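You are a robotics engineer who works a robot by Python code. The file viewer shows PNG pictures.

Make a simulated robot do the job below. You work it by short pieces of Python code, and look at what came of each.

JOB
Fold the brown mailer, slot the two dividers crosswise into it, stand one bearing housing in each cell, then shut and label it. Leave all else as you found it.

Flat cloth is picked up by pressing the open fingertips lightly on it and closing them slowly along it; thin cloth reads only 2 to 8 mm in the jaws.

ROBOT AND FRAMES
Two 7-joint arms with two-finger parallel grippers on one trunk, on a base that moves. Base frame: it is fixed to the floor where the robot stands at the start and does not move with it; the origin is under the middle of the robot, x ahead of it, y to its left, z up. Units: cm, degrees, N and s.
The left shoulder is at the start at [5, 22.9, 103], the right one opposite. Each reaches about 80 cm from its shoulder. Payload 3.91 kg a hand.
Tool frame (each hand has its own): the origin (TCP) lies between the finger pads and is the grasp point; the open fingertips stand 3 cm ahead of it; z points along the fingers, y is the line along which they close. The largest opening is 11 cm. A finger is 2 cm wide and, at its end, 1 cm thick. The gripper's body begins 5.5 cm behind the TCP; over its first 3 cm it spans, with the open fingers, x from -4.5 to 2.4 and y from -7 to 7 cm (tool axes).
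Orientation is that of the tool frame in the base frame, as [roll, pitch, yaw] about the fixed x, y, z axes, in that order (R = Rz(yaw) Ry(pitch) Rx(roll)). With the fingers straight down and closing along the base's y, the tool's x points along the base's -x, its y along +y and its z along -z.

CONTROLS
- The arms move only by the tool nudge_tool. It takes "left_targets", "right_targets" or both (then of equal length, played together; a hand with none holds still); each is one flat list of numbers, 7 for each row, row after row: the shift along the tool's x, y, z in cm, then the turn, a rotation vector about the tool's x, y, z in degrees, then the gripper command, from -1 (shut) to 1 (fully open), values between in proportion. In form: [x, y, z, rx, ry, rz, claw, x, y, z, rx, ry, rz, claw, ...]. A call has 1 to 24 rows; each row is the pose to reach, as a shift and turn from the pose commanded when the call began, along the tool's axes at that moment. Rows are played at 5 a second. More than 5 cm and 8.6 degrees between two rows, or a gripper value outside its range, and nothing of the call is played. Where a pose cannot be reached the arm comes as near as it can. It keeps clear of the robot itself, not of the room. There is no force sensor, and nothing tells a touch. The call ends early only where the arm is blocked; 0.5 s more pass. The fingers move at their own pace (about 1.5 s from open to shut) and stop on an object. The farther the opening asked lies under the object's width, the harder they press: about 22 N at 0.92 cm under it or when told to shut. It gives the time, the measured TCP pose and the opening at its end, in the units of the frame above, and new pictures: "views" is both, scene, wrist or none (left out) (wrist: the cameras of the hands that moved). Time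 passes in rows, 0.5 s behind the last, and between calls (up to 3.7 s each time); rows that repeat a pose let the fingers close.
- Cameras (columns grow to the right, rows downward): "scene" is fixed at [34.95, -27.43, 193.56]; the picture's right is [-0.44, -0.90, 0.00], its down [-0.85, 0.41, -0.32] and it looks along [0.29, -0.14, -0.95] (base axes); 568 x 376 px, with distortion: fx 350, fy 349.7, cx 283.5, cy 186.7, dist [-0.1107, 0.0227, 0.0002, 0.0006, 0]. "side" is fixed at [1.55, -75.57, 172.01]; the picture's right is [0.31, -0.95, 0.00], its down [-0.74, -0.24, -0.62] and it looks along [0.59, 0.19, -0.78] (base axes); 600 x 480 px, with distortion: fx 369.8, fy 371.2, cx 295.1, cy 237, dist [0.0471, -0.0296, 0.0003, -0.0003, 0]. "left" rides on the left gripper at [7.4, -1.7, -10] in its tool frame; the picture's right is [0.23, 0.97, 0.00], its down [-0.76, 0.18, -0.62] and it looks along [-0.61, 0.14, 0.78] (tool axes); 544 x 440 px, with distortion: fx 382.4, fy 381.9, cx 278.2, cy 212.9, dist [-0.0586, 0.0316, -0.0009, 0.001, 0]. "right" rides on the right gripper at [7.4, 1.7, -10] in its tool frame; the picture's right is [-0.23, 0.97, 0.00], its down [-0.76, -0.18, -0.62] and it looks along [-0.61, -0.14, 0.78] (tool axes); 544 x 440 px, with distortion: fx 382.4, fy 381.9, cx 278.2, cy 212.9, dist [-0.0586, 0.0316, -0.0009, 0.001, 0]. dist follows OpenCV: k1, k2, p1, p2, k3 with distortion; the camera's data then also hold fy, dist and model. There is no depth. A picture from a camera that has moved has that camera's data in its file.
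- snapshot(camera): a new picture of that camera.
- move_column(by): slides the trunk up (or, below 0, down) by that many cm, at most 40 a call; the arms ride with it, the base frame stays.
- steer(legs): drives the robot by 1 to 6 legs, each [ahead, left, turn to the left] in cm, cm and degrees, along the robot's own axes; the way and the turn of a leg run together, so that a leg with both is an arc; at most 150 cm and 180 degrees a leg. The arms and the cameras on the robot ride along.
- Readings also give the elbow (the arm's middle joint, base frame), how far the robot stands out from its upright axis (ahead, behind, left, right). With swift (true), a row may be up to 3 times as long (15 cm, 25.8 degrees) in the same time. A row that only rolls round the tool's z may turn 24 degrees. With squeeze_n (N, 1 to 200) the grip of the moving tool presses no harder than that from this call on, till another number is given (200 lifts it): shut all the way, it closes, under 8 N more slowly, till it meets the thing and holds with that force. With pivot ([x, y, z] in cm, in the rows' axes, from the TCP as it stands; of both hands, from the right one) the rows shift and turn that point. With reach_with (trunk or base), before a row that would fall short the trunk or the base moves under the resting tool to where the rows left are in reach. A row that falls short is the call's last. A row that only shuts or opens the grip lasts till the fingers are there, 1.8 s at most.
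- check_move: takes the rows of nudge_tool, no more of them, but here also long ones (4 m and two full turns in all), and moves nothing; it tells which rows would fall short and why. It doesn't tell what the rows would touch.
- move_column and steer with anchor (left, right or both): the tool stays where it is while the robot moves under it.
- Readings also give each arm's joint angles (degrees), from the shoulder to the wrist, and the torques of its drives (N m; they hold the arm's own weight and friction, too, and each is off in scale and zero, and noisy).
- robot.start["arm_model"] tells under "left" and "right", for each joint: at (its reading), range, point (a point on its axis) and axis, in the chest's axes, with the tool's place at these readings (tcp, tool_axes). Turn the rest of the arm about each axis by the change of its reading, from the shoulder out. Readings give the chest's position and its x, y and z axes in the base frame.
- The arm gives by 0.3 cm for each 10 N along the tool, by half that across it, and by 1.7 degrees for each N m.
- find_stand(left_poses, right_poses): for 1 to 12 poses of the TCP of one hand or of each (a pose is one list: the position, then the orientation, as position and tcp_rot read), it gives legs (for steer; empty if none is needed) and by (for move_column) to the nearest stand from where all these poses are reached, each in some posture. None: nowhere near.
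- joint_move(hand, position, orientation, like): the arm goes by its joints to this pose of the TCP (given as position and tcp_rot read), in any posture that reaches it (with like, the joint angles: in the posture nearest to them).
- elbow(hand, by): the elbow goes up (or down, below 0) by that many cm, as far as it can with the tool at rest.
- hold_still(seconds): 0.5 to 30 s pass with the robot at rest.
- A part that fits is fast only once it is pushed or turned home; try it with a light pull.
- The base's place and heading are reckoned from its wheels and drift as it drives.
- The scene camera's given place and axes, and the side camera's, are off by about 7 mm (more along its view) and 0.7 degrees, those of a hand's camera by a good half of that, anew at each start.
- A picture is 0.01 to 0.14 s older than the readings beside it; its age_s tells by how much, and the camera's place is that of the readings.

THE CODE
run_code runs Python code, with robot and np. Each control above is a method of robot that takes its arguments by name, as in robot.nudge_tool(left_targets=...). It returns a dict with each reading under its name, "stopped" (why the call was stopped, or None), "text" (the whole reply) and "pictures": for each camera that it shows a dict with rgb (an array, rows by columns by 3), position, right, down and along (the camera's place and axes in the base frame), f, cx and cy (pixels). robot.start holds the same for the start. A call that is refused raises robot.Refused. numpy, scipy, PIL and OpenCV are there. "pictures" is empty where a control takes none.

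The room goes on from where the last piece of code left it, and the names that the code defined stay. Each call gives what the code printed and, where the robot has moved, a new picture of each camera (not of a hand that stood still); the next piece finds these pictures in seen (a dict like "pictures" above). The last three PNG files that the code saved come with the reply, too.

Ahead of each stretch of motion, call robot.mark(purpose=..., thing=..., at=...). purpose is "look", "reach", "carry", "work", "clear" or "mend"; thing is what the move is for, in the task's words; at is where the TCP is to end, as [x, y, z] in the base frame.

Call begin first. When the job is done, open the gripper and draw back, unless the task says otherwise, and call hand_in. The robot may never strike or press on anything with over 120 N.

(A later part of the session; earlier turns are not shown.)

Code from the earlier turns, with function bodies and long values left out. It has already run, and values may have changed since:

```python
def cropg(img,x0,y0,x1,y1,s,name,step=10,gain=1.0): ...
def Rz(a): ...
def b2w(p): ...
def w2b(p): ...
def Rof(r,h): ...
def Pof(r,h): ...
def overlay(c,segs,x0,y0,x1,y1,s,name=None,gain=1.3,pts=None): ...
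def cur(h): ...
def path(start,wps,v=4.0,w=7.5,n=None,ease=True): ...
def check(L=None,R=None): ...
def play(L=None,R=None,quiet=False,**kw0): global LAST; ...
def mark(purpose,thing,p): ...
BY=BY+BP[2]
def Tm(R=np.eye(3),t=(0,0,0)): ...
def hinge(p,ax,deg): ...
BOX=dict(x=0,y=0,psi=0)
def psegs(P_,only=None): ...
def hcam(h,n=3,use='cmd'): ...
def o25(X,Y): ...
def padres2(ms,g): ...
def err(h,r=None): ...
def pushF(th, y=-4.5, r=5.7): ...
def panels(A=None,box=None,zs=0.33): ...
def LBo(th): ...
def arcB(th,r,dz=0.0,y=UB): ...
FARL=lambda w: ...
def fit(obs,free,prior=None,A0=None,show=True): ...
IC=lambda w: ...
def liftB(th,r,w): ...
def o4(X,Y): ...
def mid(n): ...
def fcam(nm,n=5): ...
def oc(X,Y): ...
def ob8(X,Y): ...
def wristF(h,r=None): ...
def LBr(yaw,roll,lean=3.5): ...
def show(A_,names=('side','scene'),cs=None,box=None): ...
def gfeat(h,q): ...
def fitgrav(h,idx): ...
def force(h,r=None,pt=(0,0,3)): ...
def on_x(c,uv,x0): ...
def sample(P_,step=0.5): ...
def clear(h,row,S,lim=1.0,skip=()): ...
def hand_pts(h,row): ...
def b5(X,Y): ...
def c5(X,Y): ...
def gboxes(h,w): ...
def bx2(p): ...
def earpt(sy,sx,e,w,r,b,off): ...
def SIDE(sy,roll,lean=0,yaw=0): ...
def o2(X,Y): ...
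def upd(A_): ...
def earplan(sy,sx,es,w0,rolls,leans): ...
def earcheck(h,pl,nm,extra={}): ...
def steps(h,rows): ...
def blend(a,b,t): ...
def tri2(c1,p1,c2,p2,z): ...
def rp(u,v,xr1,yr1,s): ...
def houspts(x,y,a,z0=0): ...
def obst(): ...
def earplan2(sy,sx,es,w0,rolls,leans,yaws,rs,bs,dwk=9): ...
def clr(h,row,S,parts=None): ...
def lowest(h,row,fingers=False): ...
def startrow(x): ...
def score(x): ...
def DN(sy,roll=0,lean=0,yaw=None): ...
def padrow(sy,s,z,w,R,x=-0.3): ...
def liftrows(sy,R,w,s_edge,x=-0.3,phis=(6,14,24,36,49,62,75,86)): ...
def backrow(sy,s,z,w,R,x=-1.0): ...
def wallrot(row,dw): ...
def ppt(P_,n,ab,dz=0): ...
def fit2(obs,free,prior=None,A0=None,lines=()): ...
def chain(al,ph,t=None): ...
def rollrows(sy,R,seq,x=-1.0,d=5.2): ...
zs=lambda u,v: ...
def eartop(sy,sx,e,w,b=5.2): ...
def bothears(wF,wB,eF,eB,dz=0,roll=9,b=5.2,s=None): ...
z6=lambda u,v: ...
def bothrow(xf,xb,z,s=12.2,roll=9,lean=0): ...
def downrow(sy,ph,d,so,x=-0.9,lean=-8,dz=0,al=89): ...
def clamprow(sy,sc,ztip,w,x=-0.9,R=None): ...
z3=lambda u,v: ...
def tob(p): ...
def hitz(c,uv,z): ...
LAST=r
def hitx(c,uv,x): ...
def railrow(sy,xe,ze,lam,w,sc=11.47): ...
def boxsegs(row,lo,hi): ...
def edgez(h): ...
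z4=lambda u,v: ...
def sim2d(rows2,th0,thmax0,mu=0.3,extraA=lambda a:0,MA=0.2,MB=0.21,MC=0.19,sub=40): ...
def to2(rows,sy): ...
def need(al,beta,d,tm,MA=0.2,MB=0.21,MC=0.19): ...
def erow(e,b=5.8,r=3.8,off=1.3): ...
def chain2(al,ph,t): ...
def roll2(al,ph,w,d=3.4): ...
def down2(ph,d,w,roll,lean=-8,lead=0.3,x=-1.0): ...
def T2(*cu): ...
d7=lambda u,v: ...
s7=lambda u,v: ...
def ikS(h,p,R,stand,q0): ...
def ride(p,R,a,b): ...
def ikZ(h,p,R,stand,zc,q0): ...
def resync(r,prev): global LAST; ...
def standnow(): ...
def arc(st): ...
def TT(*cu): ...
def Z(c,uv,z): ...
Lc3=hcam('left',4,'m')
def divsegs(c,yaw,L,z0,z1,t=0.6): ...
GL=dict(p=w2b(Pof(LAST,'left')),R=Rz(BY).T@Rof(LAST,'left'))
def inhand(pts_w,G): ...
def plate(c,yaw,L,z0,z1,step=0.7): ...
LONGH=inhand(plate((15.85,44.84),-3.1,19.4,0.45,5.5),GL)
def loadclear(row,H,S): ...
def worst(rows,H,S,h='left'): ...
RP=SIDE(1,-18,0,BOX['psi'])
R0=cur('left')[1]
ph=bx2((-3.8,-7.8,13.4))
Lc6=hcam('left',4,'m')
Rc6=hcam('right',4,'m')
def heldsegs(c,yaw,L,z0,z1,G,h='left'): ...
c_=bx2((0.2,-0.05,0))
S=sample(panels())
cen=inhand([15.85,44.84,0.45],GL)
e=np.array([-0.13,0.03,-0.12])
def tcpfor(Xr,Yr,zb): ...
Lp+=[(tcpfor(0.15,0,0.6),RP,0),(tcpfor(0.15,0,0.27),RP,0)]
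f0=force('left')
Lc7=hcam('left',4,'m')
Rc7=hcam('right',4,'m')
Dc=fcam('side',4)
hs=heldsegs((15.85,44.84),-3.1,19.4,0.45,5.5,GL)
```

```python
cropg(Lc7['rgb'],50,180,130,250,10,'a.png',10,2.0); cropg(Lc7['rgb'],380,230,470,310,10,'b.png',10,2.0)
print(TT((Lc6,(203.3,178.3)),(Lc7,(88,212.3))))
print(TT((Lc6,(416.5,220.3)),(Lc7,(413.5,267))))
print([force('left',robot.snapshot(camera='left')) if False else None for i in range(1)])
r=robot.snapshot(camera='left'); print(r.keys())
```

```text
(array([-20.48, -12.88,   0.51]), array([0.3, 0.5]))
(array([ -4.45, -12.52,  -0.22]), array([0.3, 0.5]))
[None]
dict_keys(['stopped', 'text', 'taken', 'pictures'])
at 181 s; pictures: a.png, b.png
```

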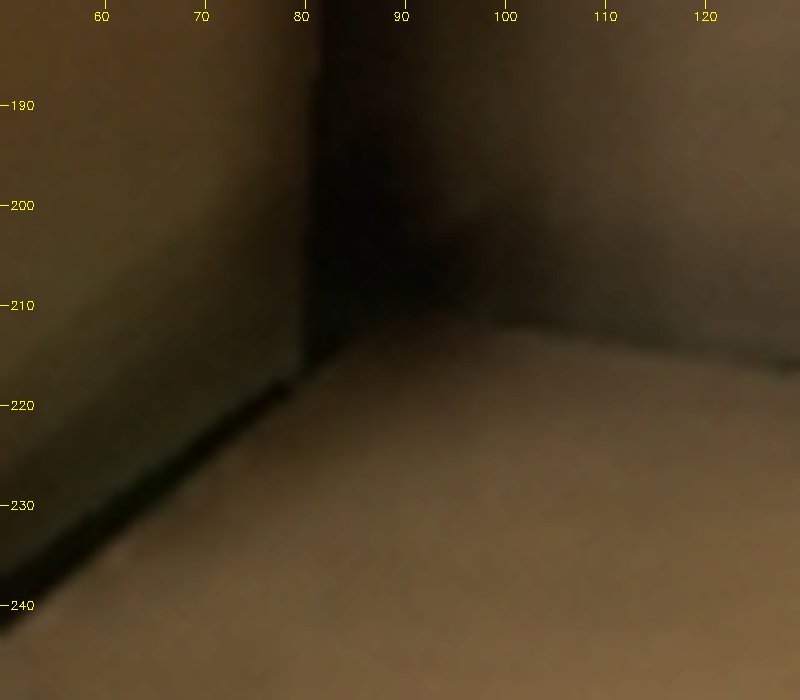

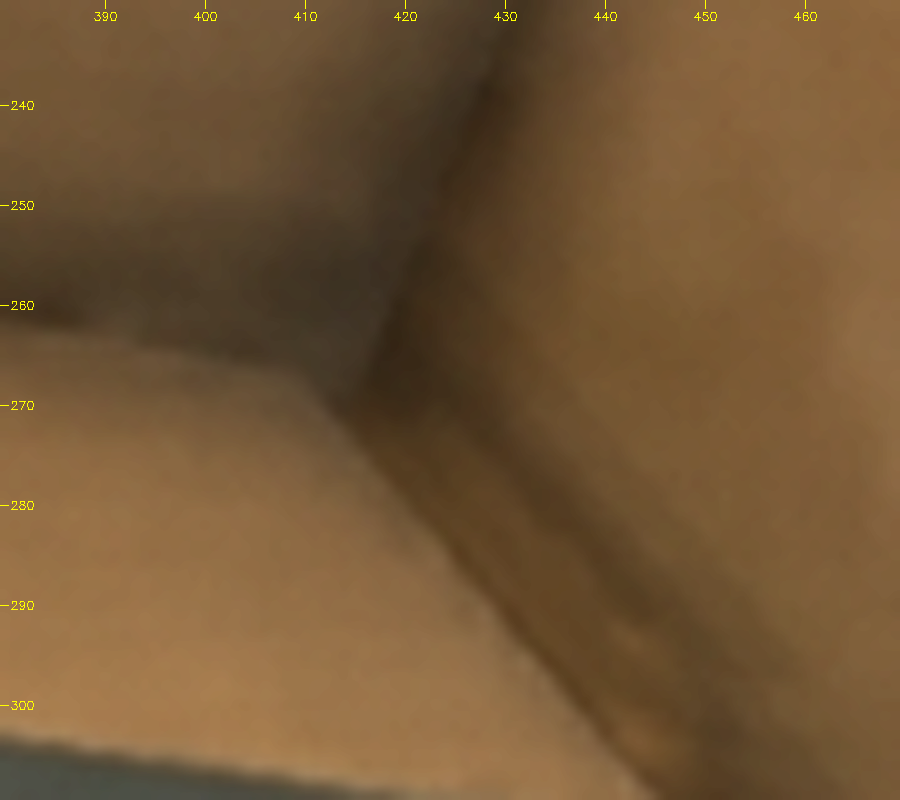

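```python
LONGB=plate(bx2((0.0,0,0))[:2],BOX['psi'],19.4,0.33,5.4,0.4)
S=sample(panels()); S['long']=LONGB
SHORTW=plate((9.41,45.17),-2.9,14.6,0.45,5.5,0.4); S['short']=SHORTW
p,R,w=cur('left'); p0=p+[0,0,-0.1]
Rl=SIDE(1,-15,-14,BOX['psi']); RS_=SIDE(1,0,0,-2.9)
pgs=np.array([9.52,47.17,5.3])+[0.2,0.03,0.1]
st=(p0,R,4.2)
Lp=path(st,[(p0+[0.1,0,2.2],SIDE(1,-17,-9,BOX['psi']),4.2),(p0+[-0.1,0.3,5.3],Rl,4.2),(np.array([-15.5,-3,13.2]),Rl,4.2),(np.array([-16,10,13.8]),SIDE(1,-10,-12,1),3.8),(np.array([-14,25,13.5]),SIDE(1,-6,-9,0),3.4),(np.array([-2,40,12]),SIDE(1,-2,-3,-2),3.0),(pgs+[-0.2,-0.2,4.8],RS_,2.8),(pgs,RS_,2.6)],v=4.6,w=6.5)
for r_ in Lp:
    c=clr('left',r_,S); k=min(c,key=c.get); kl=min([x for x in c if x[1]=='long'],key=c.get)
    print(r_[0].round(1),k,round(c[k],1),kl,round(c[kl],1))
check([(p0,R,0),st]+Lp)
```

```text
[-12.4  -9.5   5. ] ('housing', 'lid') 0.4 ('f-', 'long') 1.5
[-12.3  -9.5   6.9] ('rail', 'lid') 0.8 ('f-', 'long') 1.1
[-12.8  -8.8  10.6] ('rail', 'lid') 1.0 ('f-', 'long') 2.0
[-14.8  -5.4  12.6] ('rail', 'lid') 2.3 ('f+', 'long') 4.7
[-15.6  -1.1  13.4] ('rail', 'lid') 2.8 ('f+', 'long') 5.3
[-15.9   3.3  13.6] ('rail', 'lid') 2.8 ('f+', 'long') 5.6
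[-16.    7.7  13.8] ('rail', 'tuck') 2.6 ('f+', 'long') 5.7
[-15.9  12.2  13.8] ('rail', 'lid') 2.4 ('f+', 'long') 6.7
[-15.6  16.6  13.7] ('rail', 'dL') 1.9 ('f+', 'long') 9.8
[-14.9  21.   13.6] ('rail', 'dL') 2.6 ('f-', 'long') 13.5
[-13.9  25.3  13.5] ('motor', 'dL') 6.6 ('f-', 'long') 17.4
[-12.1  29.4  13.3] ('motor', 'dL') 8.9 ('motor', 'long') 20.5
[-9.4 32.9 12.9] ('motor', 'dL') 12.0 ('motor', 'long') 23.4
[-6.4 36.1 12.6] ('f+', 'short') 13.3 ('motor', 'long') 26.4
[-3.1 39.1 12.1] ('f+', 'short') 10.2 ('motor', 'long') 29.7
[ 0.4 41.8 11.8] ('f+', 'short') 7.0 ('motor', 'long') 33.1
[ 4.2 44.1 11.4] ('f+', 'short') 3.9 ('motor', 'long') 36.5
[ 8.1 46.2 10.9] ('f+', 'short') 2.4 ('motor', 'long') 40.0
[ 9.7 47.2  7.6] ('f-', 'short') 1.2 ('motor', 'long') 40.9
[ 9.7 47.2  5.4] ('f-', 'short') 1.1 ('motor', 'long') 40.6
22 rows: every row is in reach
at 181 s; pictures: scene, side
```

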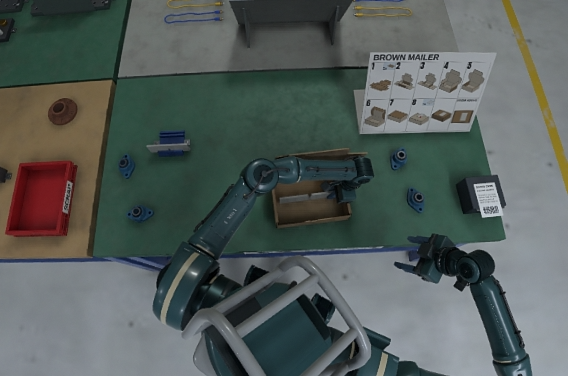

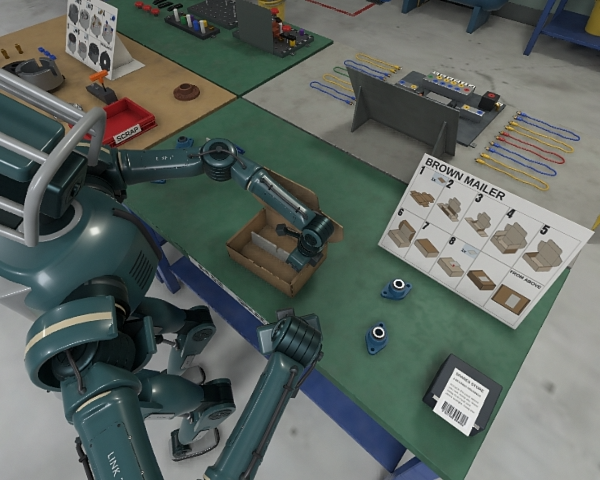

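```python
mark('clear','long divider',p0)
play([(p0,R,0),(p0,R,4.2)])
Lc8=hcam('left',4,'m'); Rc8=hcam('right',4,'m')
ls=divsegs(bx2((0,0,0))[:2],BOX['psi'],19.4,0.3,5.35)
overlay(Lc8,ls,0,0,544,320,2,'a.png',1.5); overlay(Rc8,ls,160,60,420,300,4,'b.png',1.4);
```

```text
left at [-12.78  -9.56   4.46] err [-0.34 -0.03 -0.12] rot err [0.1 0.  0.1] w 4.22 q [87.4, -4.6, -111.2, 54.6, 100.4, -89.5, 0.1] tq [15.02, -0.76, 4.47, -1.13, 0.0, -0.37, 0.01] elbow [-15.  13.  32.]
right at [-36.78 -24.99  22.09] err [-0.35  0.19  0.09] rot err [ 0.2 -0.1  0.3] w 7.03 q [107.7, 81.6, -99.5, 123.5, 117.2, -71.7, -42.5] tq [6.9, -2.43, 5.07, -0.84, 0.34, 0.36, 0.01] elbow [-72. -37.  35.]
clock 181.6 chest [-55.7  14.8  33.8] stopped: None
at 182 s; pictures: scene, left, side, a.png, b.png
```

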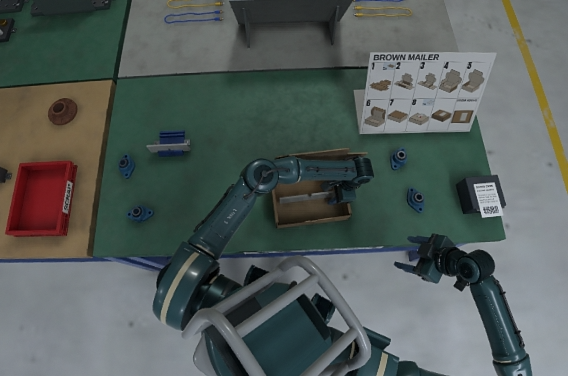

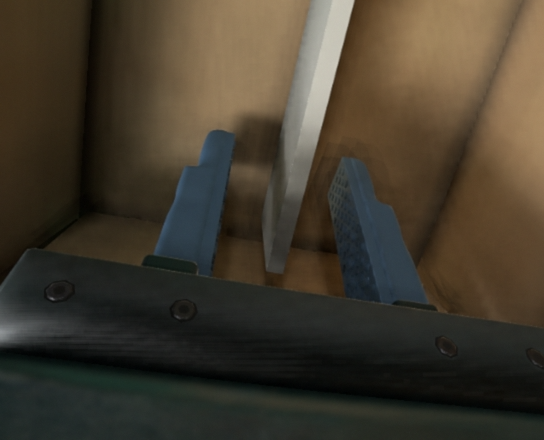

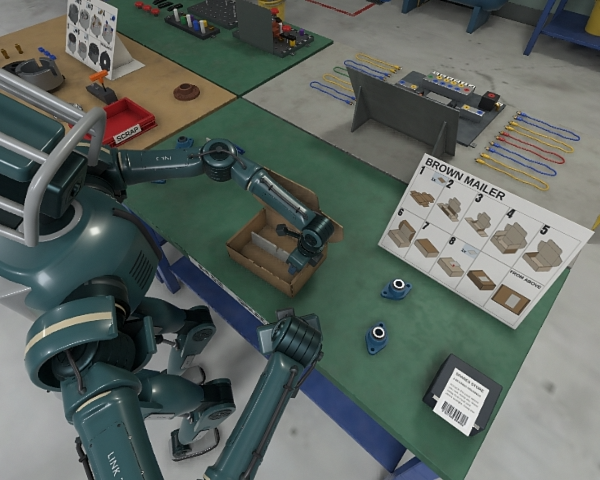

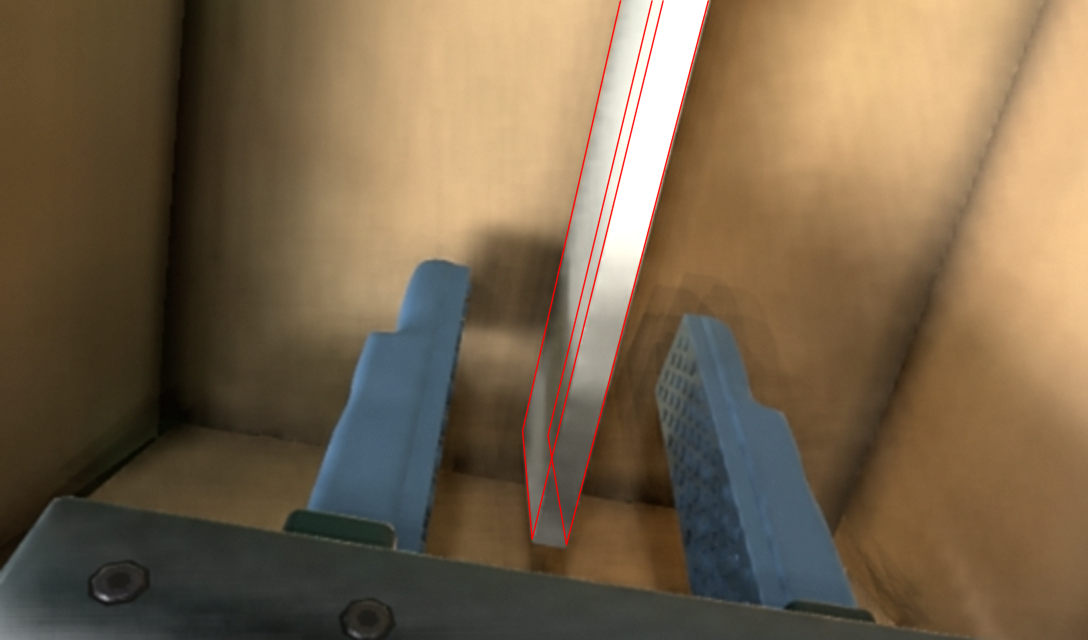

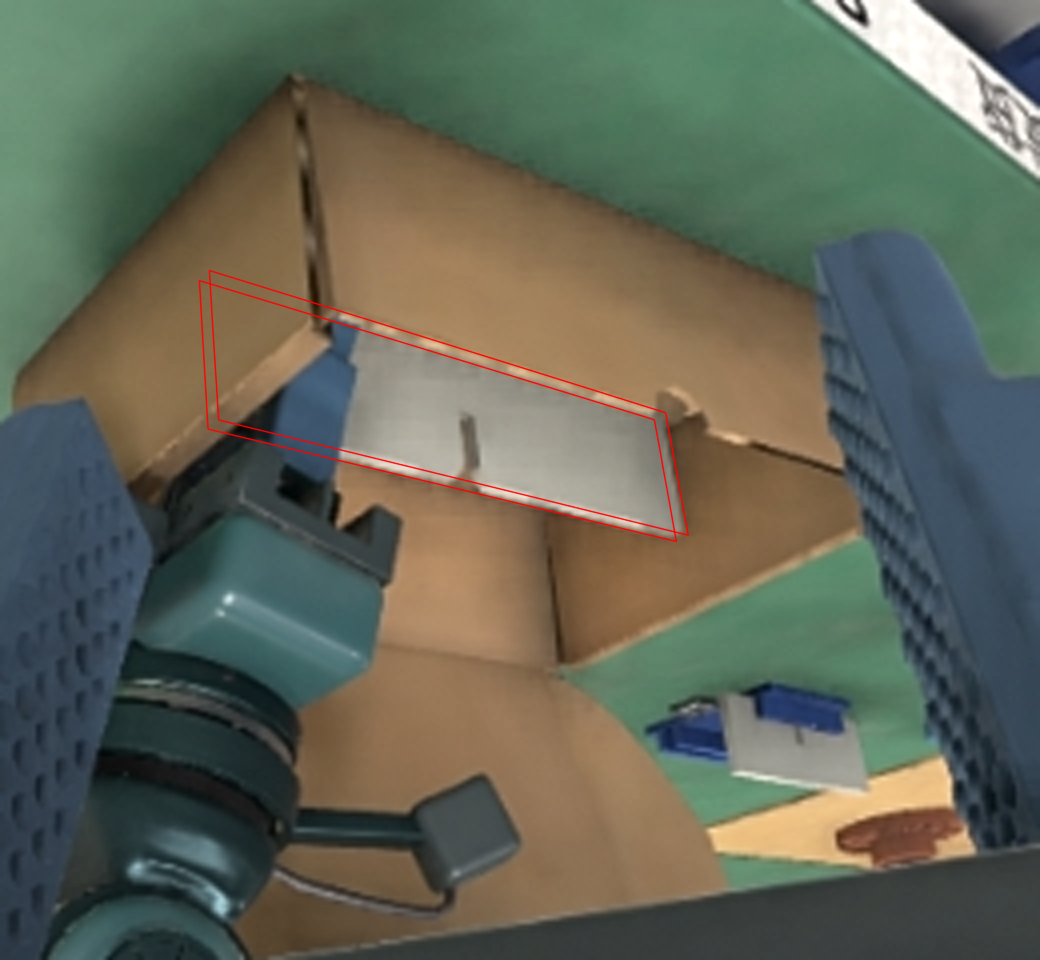

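```python
ph2=pgs+[0,0,5.2]
Lp=path('left',[(p0+[0.2,0,2.2],SIDE(1,-17,-9,BOX['psi']),4.2),(p0+[0.0,0.3,5.3],Rl,4.2),(np.array([-15.5,-3,13.2]),Rl,4.2),(np.array([-16.5,10,13.8]),SIDE(1,-10,-12,1),3.8),(np.array([-14.5,25,13.5]),SIDE(1,-6,-9,0),3.4),(np.array([-2,40,12.3]),SIDE(1,-2,-3,-2),3.0),(ph2,RS_,2.8)],v=4.6,w=6.5)
mark('reach','short divider',ph2); play(Lp)
Lc9=hcam('left',5,'m'); Rc9=hcam('right',4,'m'); Dc=fcam('side',4); Sc=fcam('scene',4)
overlay(Lc9,divsegs((9.41,45.17),-2.9,14.6,0.45,5.5),160,0,420,300,3,'a.png',1.4); overlay(Rc9,ls,160,60,420,300,4,'b.png',1.4);
```

```text
left at [ 9.6  47.21 10.41] err [-0.12  0.01 -0.19] rot err [ 0.1 -0.1 -0.2] w 2.83 q [106.6, 80.2, -119.3, 70.9, 96.9, -78.7, -73.9] tq [8.22, -3.71, 5.86, -0.73, -0.11, 0.05, 0.02] elbow [-19.  55.  35.]
right at [-36.79 -24.97  22.07] err [-0.36  0.21  0.07] rot err [ 0.2 -0.1  0.3] w 7.03 q [107.4, 81.6, -99.7, 123.6, 116.9, -71.3, -42.6] tq [7.27, -2.03, 4.93, -0.84, 0.4, 0.32, 0.02] elbow [-72. -37.  36.]
clock 186.0 chest [-55.6  14.8  33.9] stopped: None
at 186 s; pictures: scene, left, side, a.png, b.png
```

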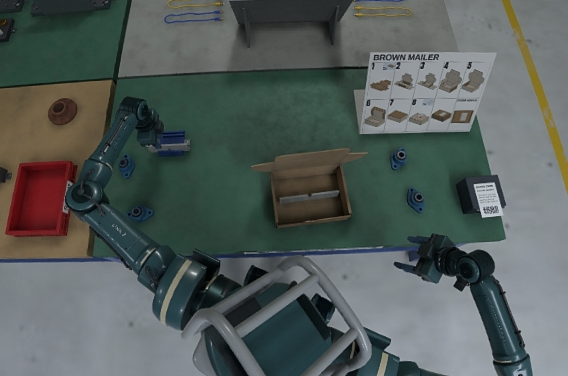

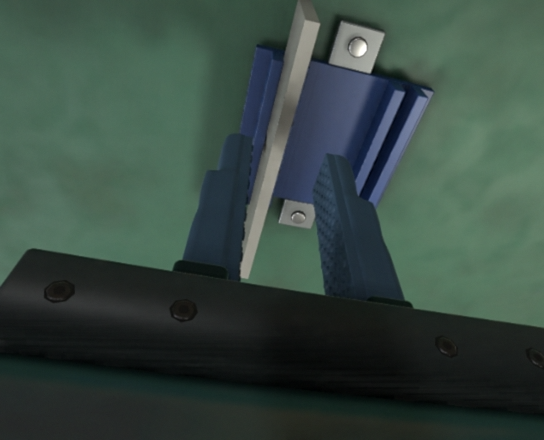

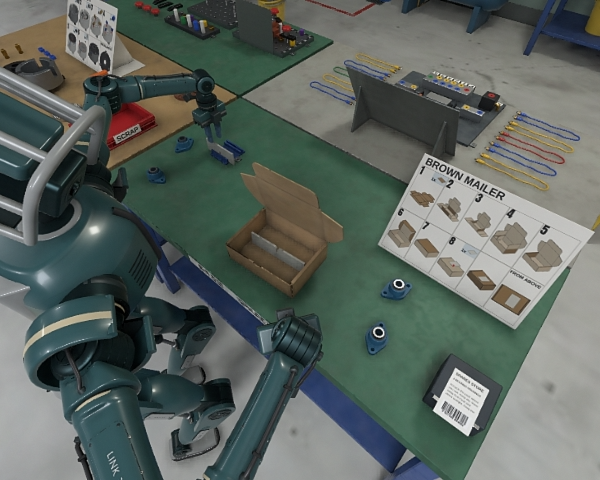

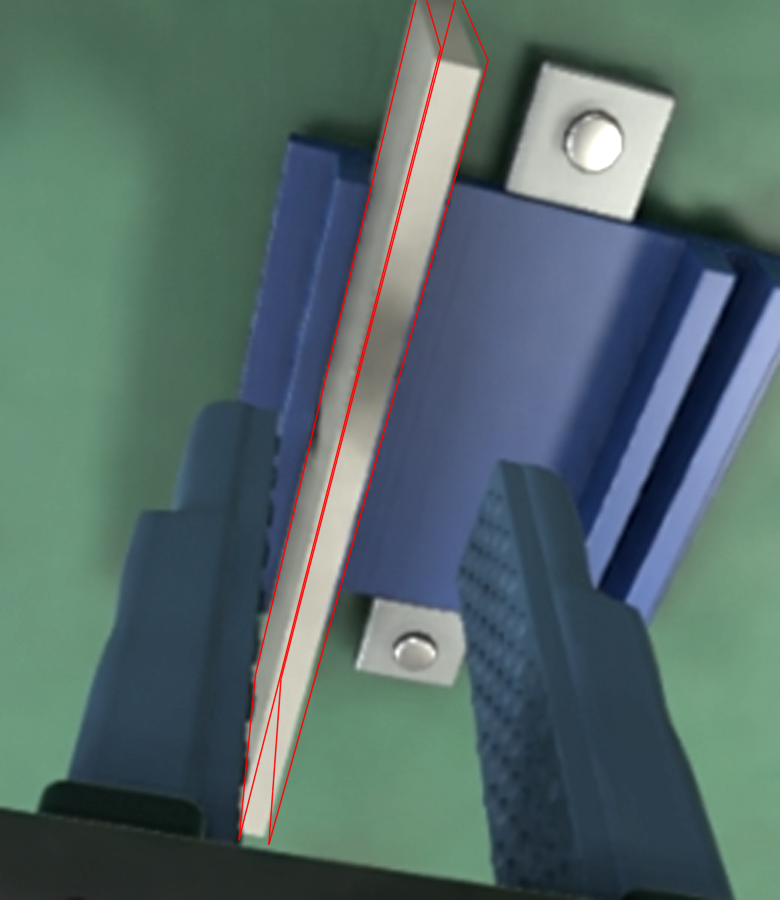

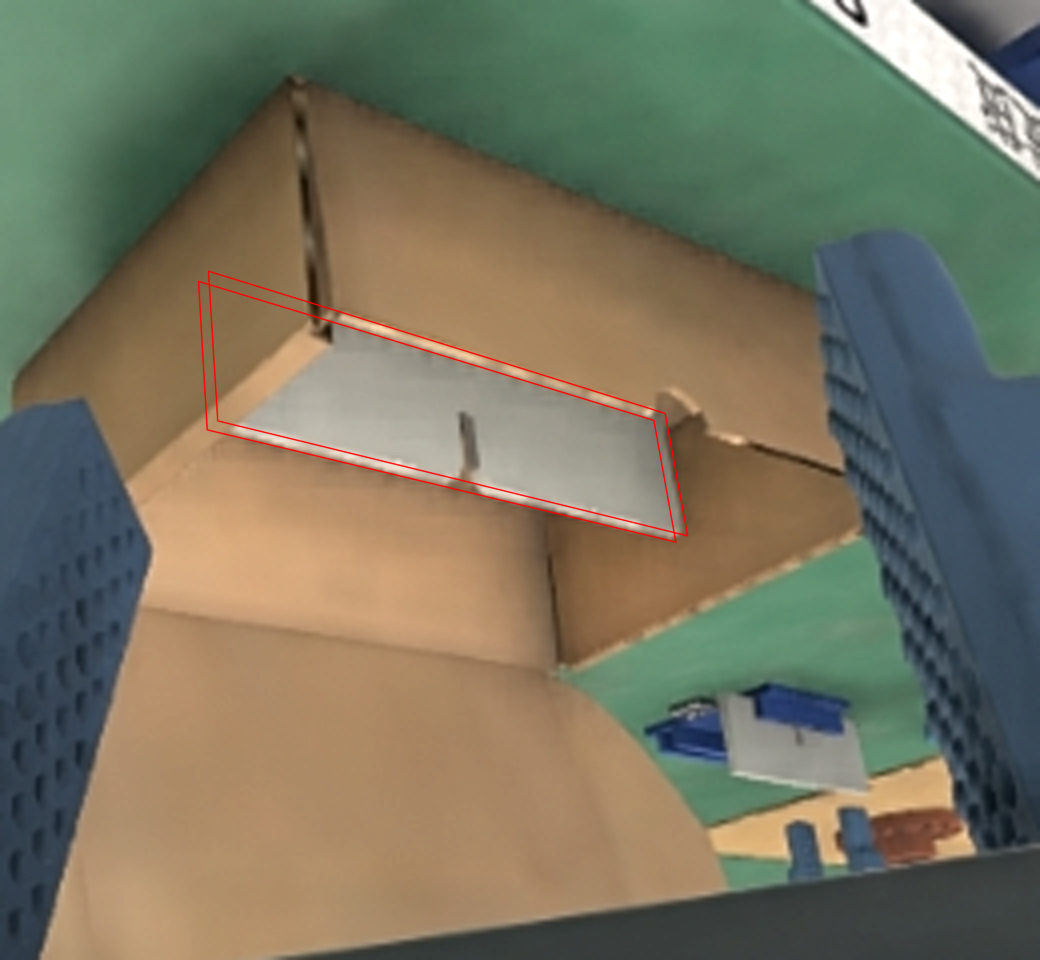

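```python
a=(Z(Lc9,(306.5,19),5.5)+Z(Lc9,(319.8,22.5),5.5))/2; b=(Z(Lc9,(240.5,277),5.5)+Z(Lc9,(248.5,279),5.5))/2
print(a,b,(a+b)/2,np.linalg.norm(a-b),np.degrees(np.arctan2(a[0]-b[0],a[1]-b[1])))
print('right top end, stereo',TT((Lc9,(244.5,278)),(Lc3,(94,165))))
SC=(a+b)/2; SY=-np.degrees(np.arctan2(a[0]-b[0],a[1]-b[1])); SL=np.linalg.norm(a-b)
RS_=SIDE(1,0,0,SY)
tg=SC+Rz(SY)@np.array([0,2.0,0]); tg[2]=5.25
pg=tg-np.array([-0.12,0.0,-0.15])
Lp=path('left',[(pg,RS_,2.0)],v=2.6)
mark('reach','short divider',pg); play(Lp)
Lc10=hcam('left',4,'m')
overlay(Lc10,divsegs(SC[:2],SY,SL,0.45,5.5),160,0,420,300,3,'a.png',1.4); print(tg-w2b(Pof(LAST,'left')))
```

```text
[ 9.765 52.35   5.5  ] [ 9.035 38.075  5.5  ] [ 9.4    45.2125  5.5   ] 14.293653311872369 2.927461720327385
right top end, stereo (array([ 9.04, 38.09,  5.5 ]), array([0.1, 0.2]))
left at [ 9.49 47.22  5.35] err [-0.13  0.01 -0.05] rot err [ 0.1 -0.  -0.2] w 2.04 q [98.7, 78.3, -120.5, 69.0, 99.8, -70.3, -74.6] tq [8.49, -1.71, 5.37, -1.11, -0.1, -0.09, -0.03] elbow [-18.  54.  34.]
right at [-36.78 -24.99  22.09] err [-0.35  0.19  0.09] rot err [ 0.2 -0.1  0.3] w 7.03 q [107.4, 81.6, -99.7, 123.5, 116.9, -71.3, -42.6] tq [7.02, -2.57, 5.05, -0.75, 0.37, 0.39, -0.03] elbow [-72. -37.  36.]
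clock 187.7 chest [-55.6  14.8  33.9] stopped: None
[ 0.00718413 -0.0067246  -0.1       ]
at 188 s; pictures: scene, left, side, a.png
```

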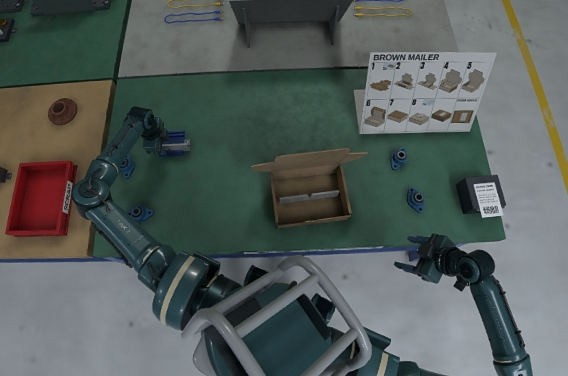

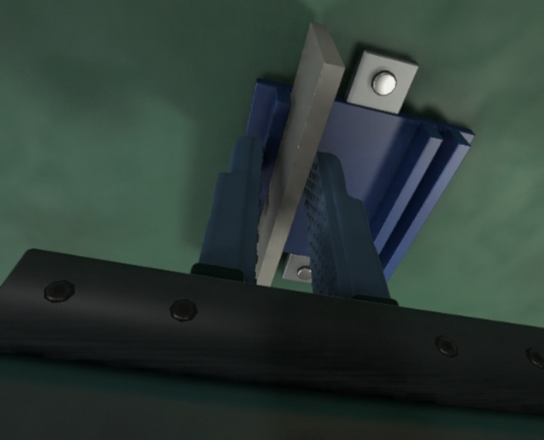

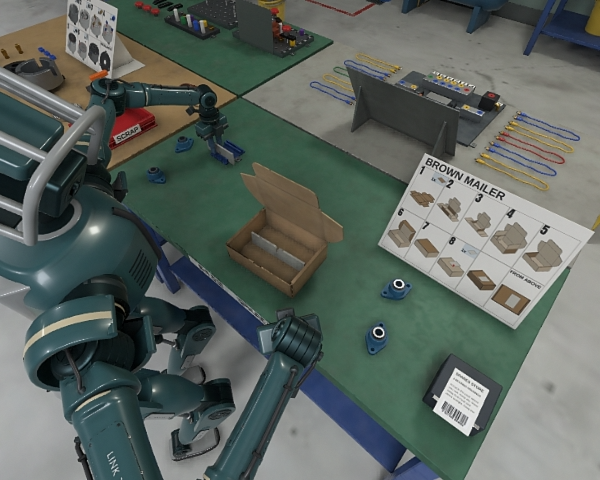

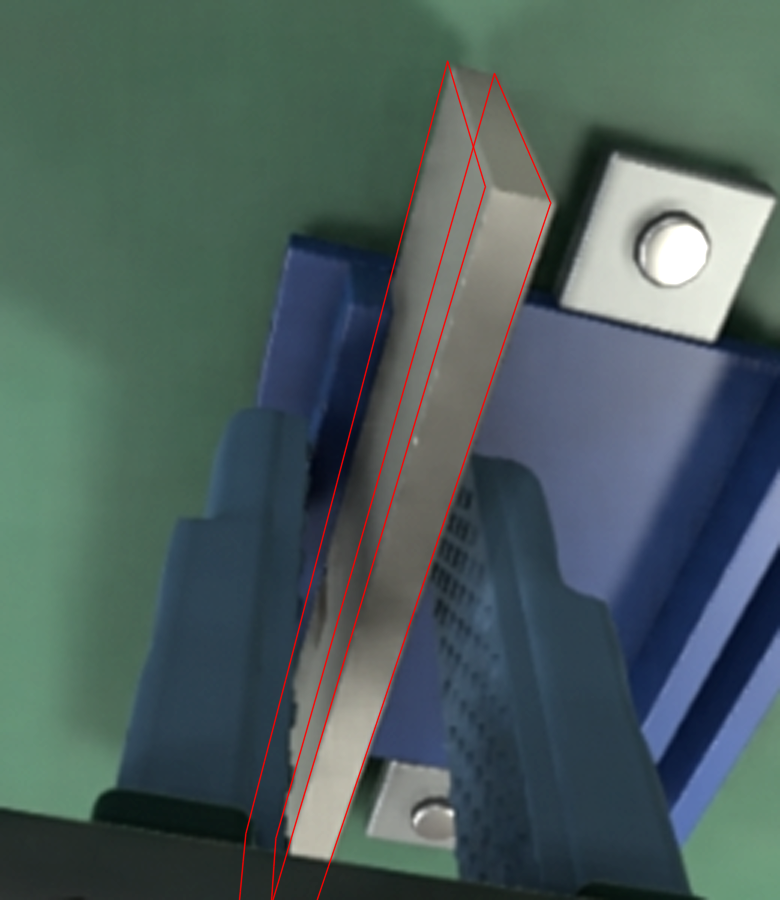

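```python
p,R,w=cur('left')
play([(p,R,0)])
GS=dict(p=w2b(Pof(LAST,'left')),R=Rz(BY).T@Rof(LAST,'left'))
Lc11=hcam('left',3,'m')
SHORTH=inhand(plate(SC[:2],SY,SL,0.45,5.5),GS); cenS=inhand([SC[0],SC[1],0.45],GS); print(cenS)
RD=DN(1,0,0)
def tcpS(Xr,Yr,zb,R=None): return bx2((Xr,Yr,zb))-(RD if R is None else R)@cenS
S.pop('short',None)
ph=tcpS(-1.8,4.0,9.0)
Lp=path('left',[(p+[0,0,3],R,0),(np.array([3,44.5,12]),blend(R,RD,0.15),0),(np.array([-13,31,13.8]),blend(R,RD,0.62),0),(np.array([-17.8,16,14.1]),blend(R,RD,0.95),0),(ph,RD,0)],v=4.5,w=8)
worst(Lp,SHORTH,S); check(Lp)
```

```text
left at [ 9.49 47.22  5.36] err [-0.13  0.01 -0.04] rot err [ 0.1 -0.  -0.2] w 0.52 q [98.7, 78.3, -120.5, 69.0, 99.8, -70.3, -74.6] tq [7.86, -2.18, 5.45, -1.18, 0.0, -0.05, 0.02] elbow [-18.  54.  34.]
right at [-36.78 -24.99  22.09] err [-0.35  0.19  0.09] rot err [ 0.2 -0.1  0.3] w 7.03 q [107.4, 81.6, -99.7, 123.5, 116.9, -71.3, -42.6] tq [6.71, -2.19, 5.0, -0.66, 0.39, 0.44, -0.02] elbow [-72. -37.  36.]
clock 188.5 chest [-55.6  14.8  33.9] stopped: None
[-2.01487663  0.01456612  4.90649085]
[ 9.6 47.2  7.5] load dL 28.1 hand ('motor', 'dL') 30.1
[ 7.7 46.5 10.4] load dL 26.5 hand ('motor', 'dL') 28.7
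[ 4.  45.  11.8] load dL 23.7 hand ('motor', 'dL') 26.1
[ 0.7 43.2 12.4] load dL 21.3 hand ('rail', 'dL') 23.4
[-2.5 41.2 12.9] load dL 19.0 hand ('housing', 'dL') 20.6
[-5.5 39.1 13.2] load dL 16.8 hand ('housing', 'dL') 17.9
[-8.4 36.7 13.5] load dL 14.6 hand ('rail', 'dL') 15.5
[-10.8  34.1  13.6] load dL 12.6 hand ('rail', 'dL') 13.3
[-12.8  31.4  13.8] load dL 10.6 hand ('rail', 'dL') 11.3
[-14.4  28.3  13.9] load dL 8.6 hand ('motor', 'dL') 9.3
[-15.9  24.8  14. ] load dL 6.2 hand ('motor', 'dL') 7.1
[-17.2  21.   14.1] load dL 3.9 hand ('motor', 'dL') 5.7
[-17.8  17.   14.1] load dL 2.4 hand ('motor', 'dL') 5.3
[-17.8  12.8  14.1] load dL 2.3 hand ('f-', 'sL') 4.0
[-17.7   8.6  14. ] load F 1.7 hand ('f+', 'iL') 3.3
[-17.3   4.3  14. ] load F 1.6 hand ('wrist', 'tuck') 3.5
[-17.    2.2  13.9] load F 1.6 hand ('wrist', 'tuck') 3.3
17 rows: every row is in reach
at 189 s; pictures: scene, left, side
```

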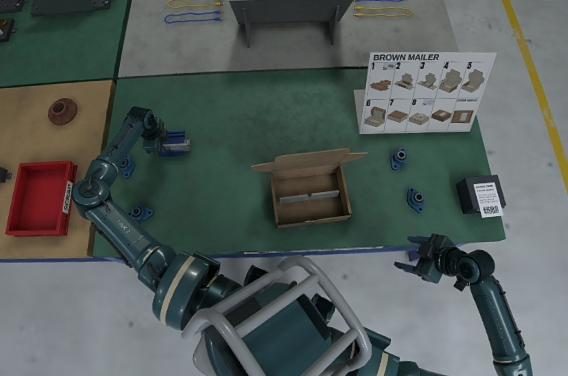

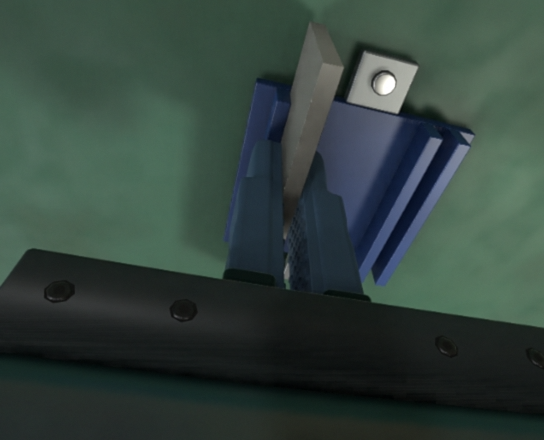

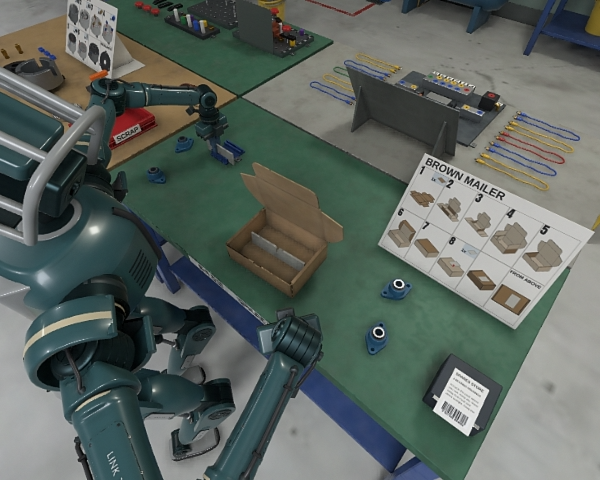

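```python
Lp=[(p+[0,0,1.3],R,0),(p+[0,0,3.4],R,0)]+path((p+[0,0,3.4],R,0),[(p+[-1.5,-0.5,5.3],blend(R,RD,0.02),0),(np.array([3,44.5,12]),blend(R,RD,0.15),0),(np.array([-13,31,13.8]),blend(R,RD,0.62),0),(np.array([-17.8,16,14.1]),blend(R,RD,0.95),0),(ph,RD,0)],v=4.5,w=8)
mark('carry','short divider',ph); play(Lp)
Lc12=hcam('left',5,'m'); Rc12=hcam('right',5,'m'); Dc=fcam('side',4); Sc=fcam('scene',4)
hs=heldsegs(SC[:2],SY,SL,0.45,5.5,GS)
overlay(Lc12,hs+ls,60,0,460,300,3,'a.png',1.4); overlay(Rc12,hs+ls,200,120,380,280,6,'b.png',1.4); cropg(Lc12['rgb'],140,120,240,220,9,'c.png',10,1.4)
```

```text
left at [-17.25   2.06  13.7 ] err [-0.22 -0.1  -0.21] rot err [-0.2 -0.   0.2] w 0.52 q [103.6, 29.2, -107.7, 111.3, 97.3, -75.5, 111.5] tq [12.46, 0.31, 5.66, -0.85, 0.09, -0.09, -0.02] elbow [-9. 30. 40.]
right at [-36.79 -24.98  22.09] err [-0.35  0.2   0.09] rot err [ 0.2 -0.1  0.3] w 7.03 q [108.6, 81.6, -100.9, 123.5, 117.0, -71.2, -42.7] tq [6.75, -1.69, 5.1, -0.97, 0.33, 0.43, 0.01] elbow [-72. -37.  36.]
clock 192.8 chest [-55.6  14.8  33.9] stopped: None
at 193 s; pictures: scene, left, side, a.png, b.png, c.png
```

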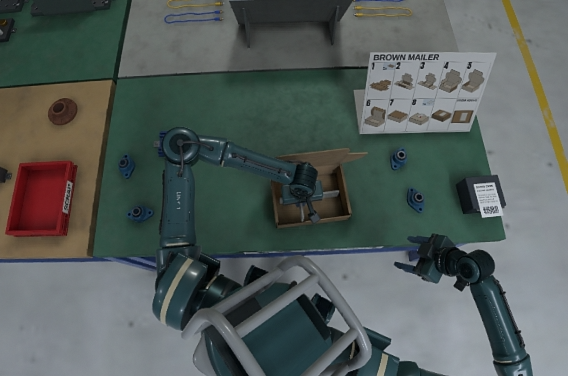

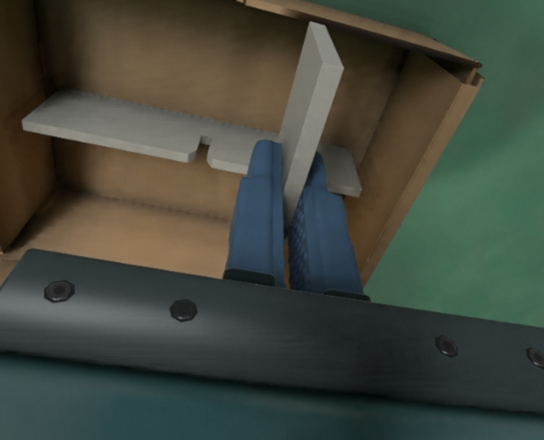

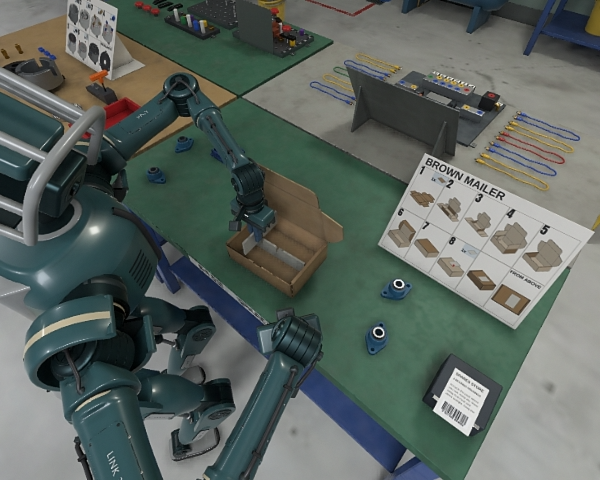

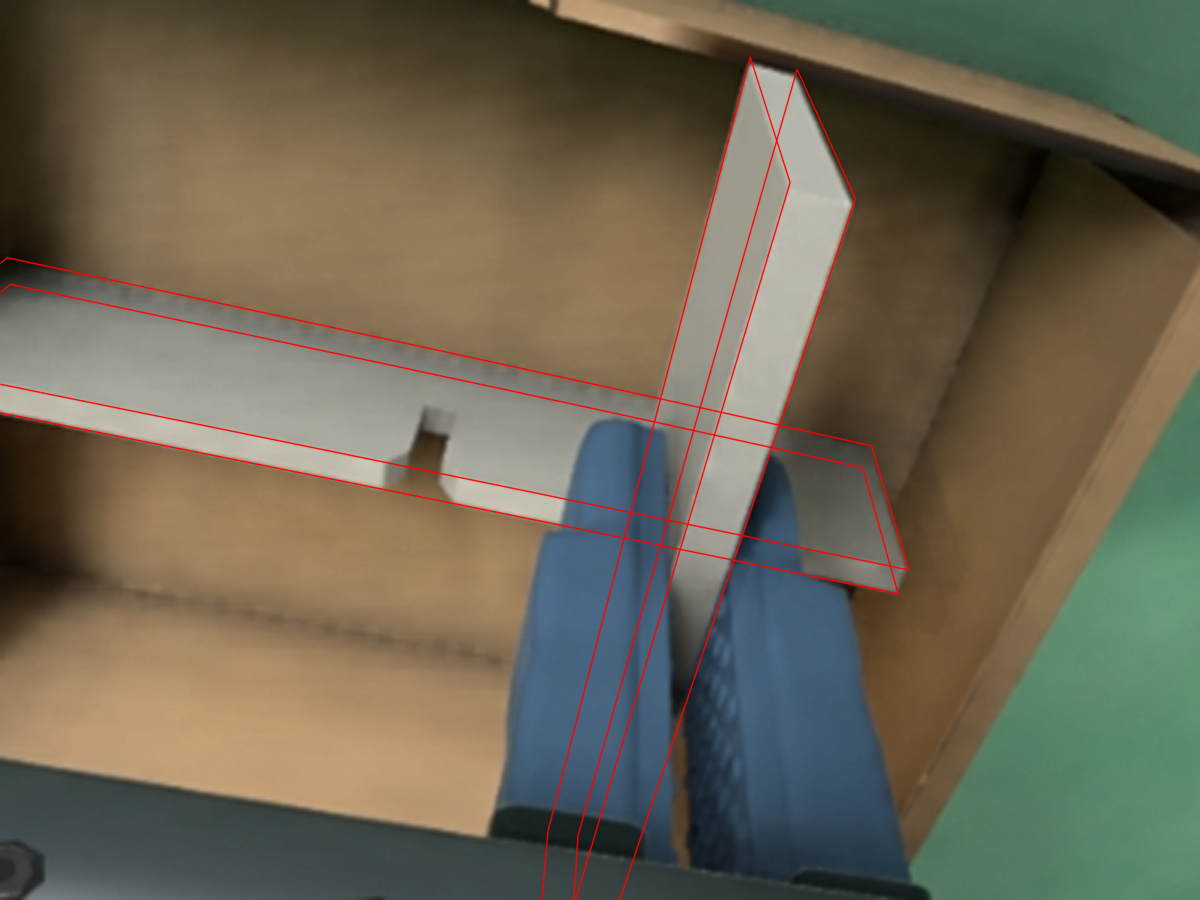

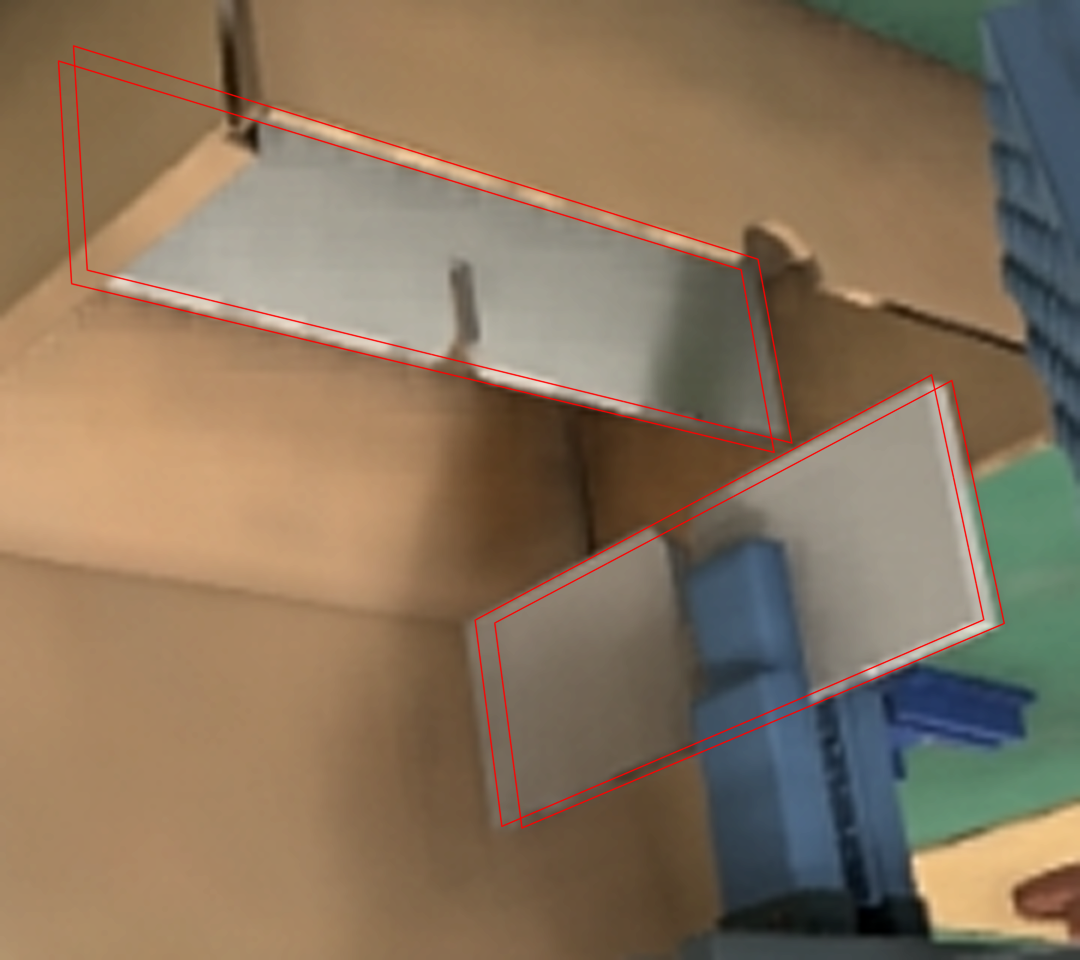

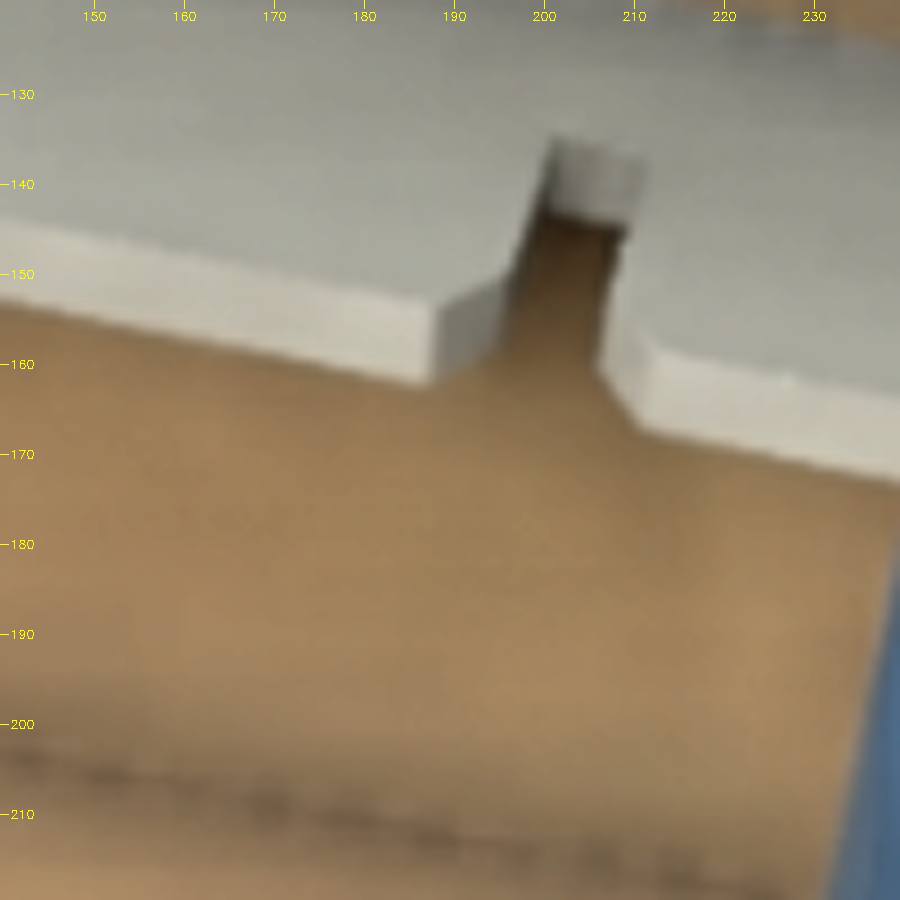

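```python
V=np.array([hitz(Lc12,uv,5.35) for uv in [(187.7,153.3),(187,162.3),(212.5,158.5),(210.5,167.3)]]); print(V.round(2),V.mean(0))
print('ends',hitz(Lc12,(22.5,121.5),5.35),hitz(Lc12,(24,131),5.35),hitz(Lc12,(361.5,190),5.35),hitz(Lc12,(358.5,197.5),5.35))
sx,sy=V.mean(0)[:2]
e=np.array([-0.2,-0.08,-0.18])
p1=tcpS(sx,sy,5.9)-e
Lp=path('left',[(tcpS(-0.9,1.2,7.9)-e,RD,0),(p1,RD,0)],v=2.2)
worst(Lp,SHORTH,S)
mark('carry','short divider',p1); play(Lp)
def slotnow(): return tob(w2b(Pof(LAST,'left'))+Rz(BY).T@Rof(LAST,'left')@cenS)
print('slot',slotnow().round(2))
Lc13=hcam('left',5,'m'); Rc13=hcam('right',5,'m')
hs=heldsegs(SC[:2],SY,SL,0.45,5.5,GS); ls=divsegs(bx2((sx,sy,0))[:2],BOX['psi'],19.4,0.3,5.35)
overlay(Lc13,hs+ls,60,0,480,300,3,'a.png',1.4); overlay(Rc13,hs+ls,200,120,380,280,6,'b.png',1.4); cropg(Rc13['rgb'],240,150,320,230,12,'c.png',10,1.4)
```

```text
[[-0.32 -0.69  5.35]
 [ 0.28 -0.68  5.35]
 [-0.31  0.7   5.35]
 [ 0.3   0.67  5.35]] [-1.14757761e-02  6.04128822e-04  5.35000000e+00]
ends [-0.21125515 -9.58117452  5.35      ] [ 0.36552027 -9.59526354  5.35      ] [-0.25263999  9.65728548  5.35      ] [0.314164   9.68443432 5.35      ]
[-16.7   1.3  13.8] load F 1.4 hand ('wrist', 'tuck') 3.0
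[-16.   -0.3  13.1] load F 1.1 hand ('wrist', 'tuck') 2.4
[-15.2  -1.4  11.8] load lid 0.8 hand ('wrist', 'tuck') 1.7
[-14.9  -1.7  11. ] load lid 0.7 hand ('wrist', 'tuck') 1.4
left at [-15.14  -1.82  10.76] err [-0.25 -0.13 -0.23] rot err [-0.1 -0.   0.2] w 0.52 q [98.8, 23.0, -108.2, 100.1, 95.6, -74.0, 107.3] tq [13.2, 0.36, 6.22, -1.08, 0.11, -0.08, -0.04] elbow [-10.  27.  38.]
right at [-36.78 -24.99  22.09] err [-0.35  0.19  0.09] rot err [ 0.2 -0.1  0.3] w 7.03 q [108.6, 81.6, -100.9, 123.5, 117.0, -71.2, -42.7] tq [6.72, -2.39, 4.88, -0.78, 0.37, 0.37, 0.04] elbow [-72. -37.  36.]
clock 194.5 chest [-55.6  14.8  33.9] stopped: None
slot [-0.06 -0.05  5.85]
at 195 s; pictures: scene, left, side, a.png, b.png, c.png
```

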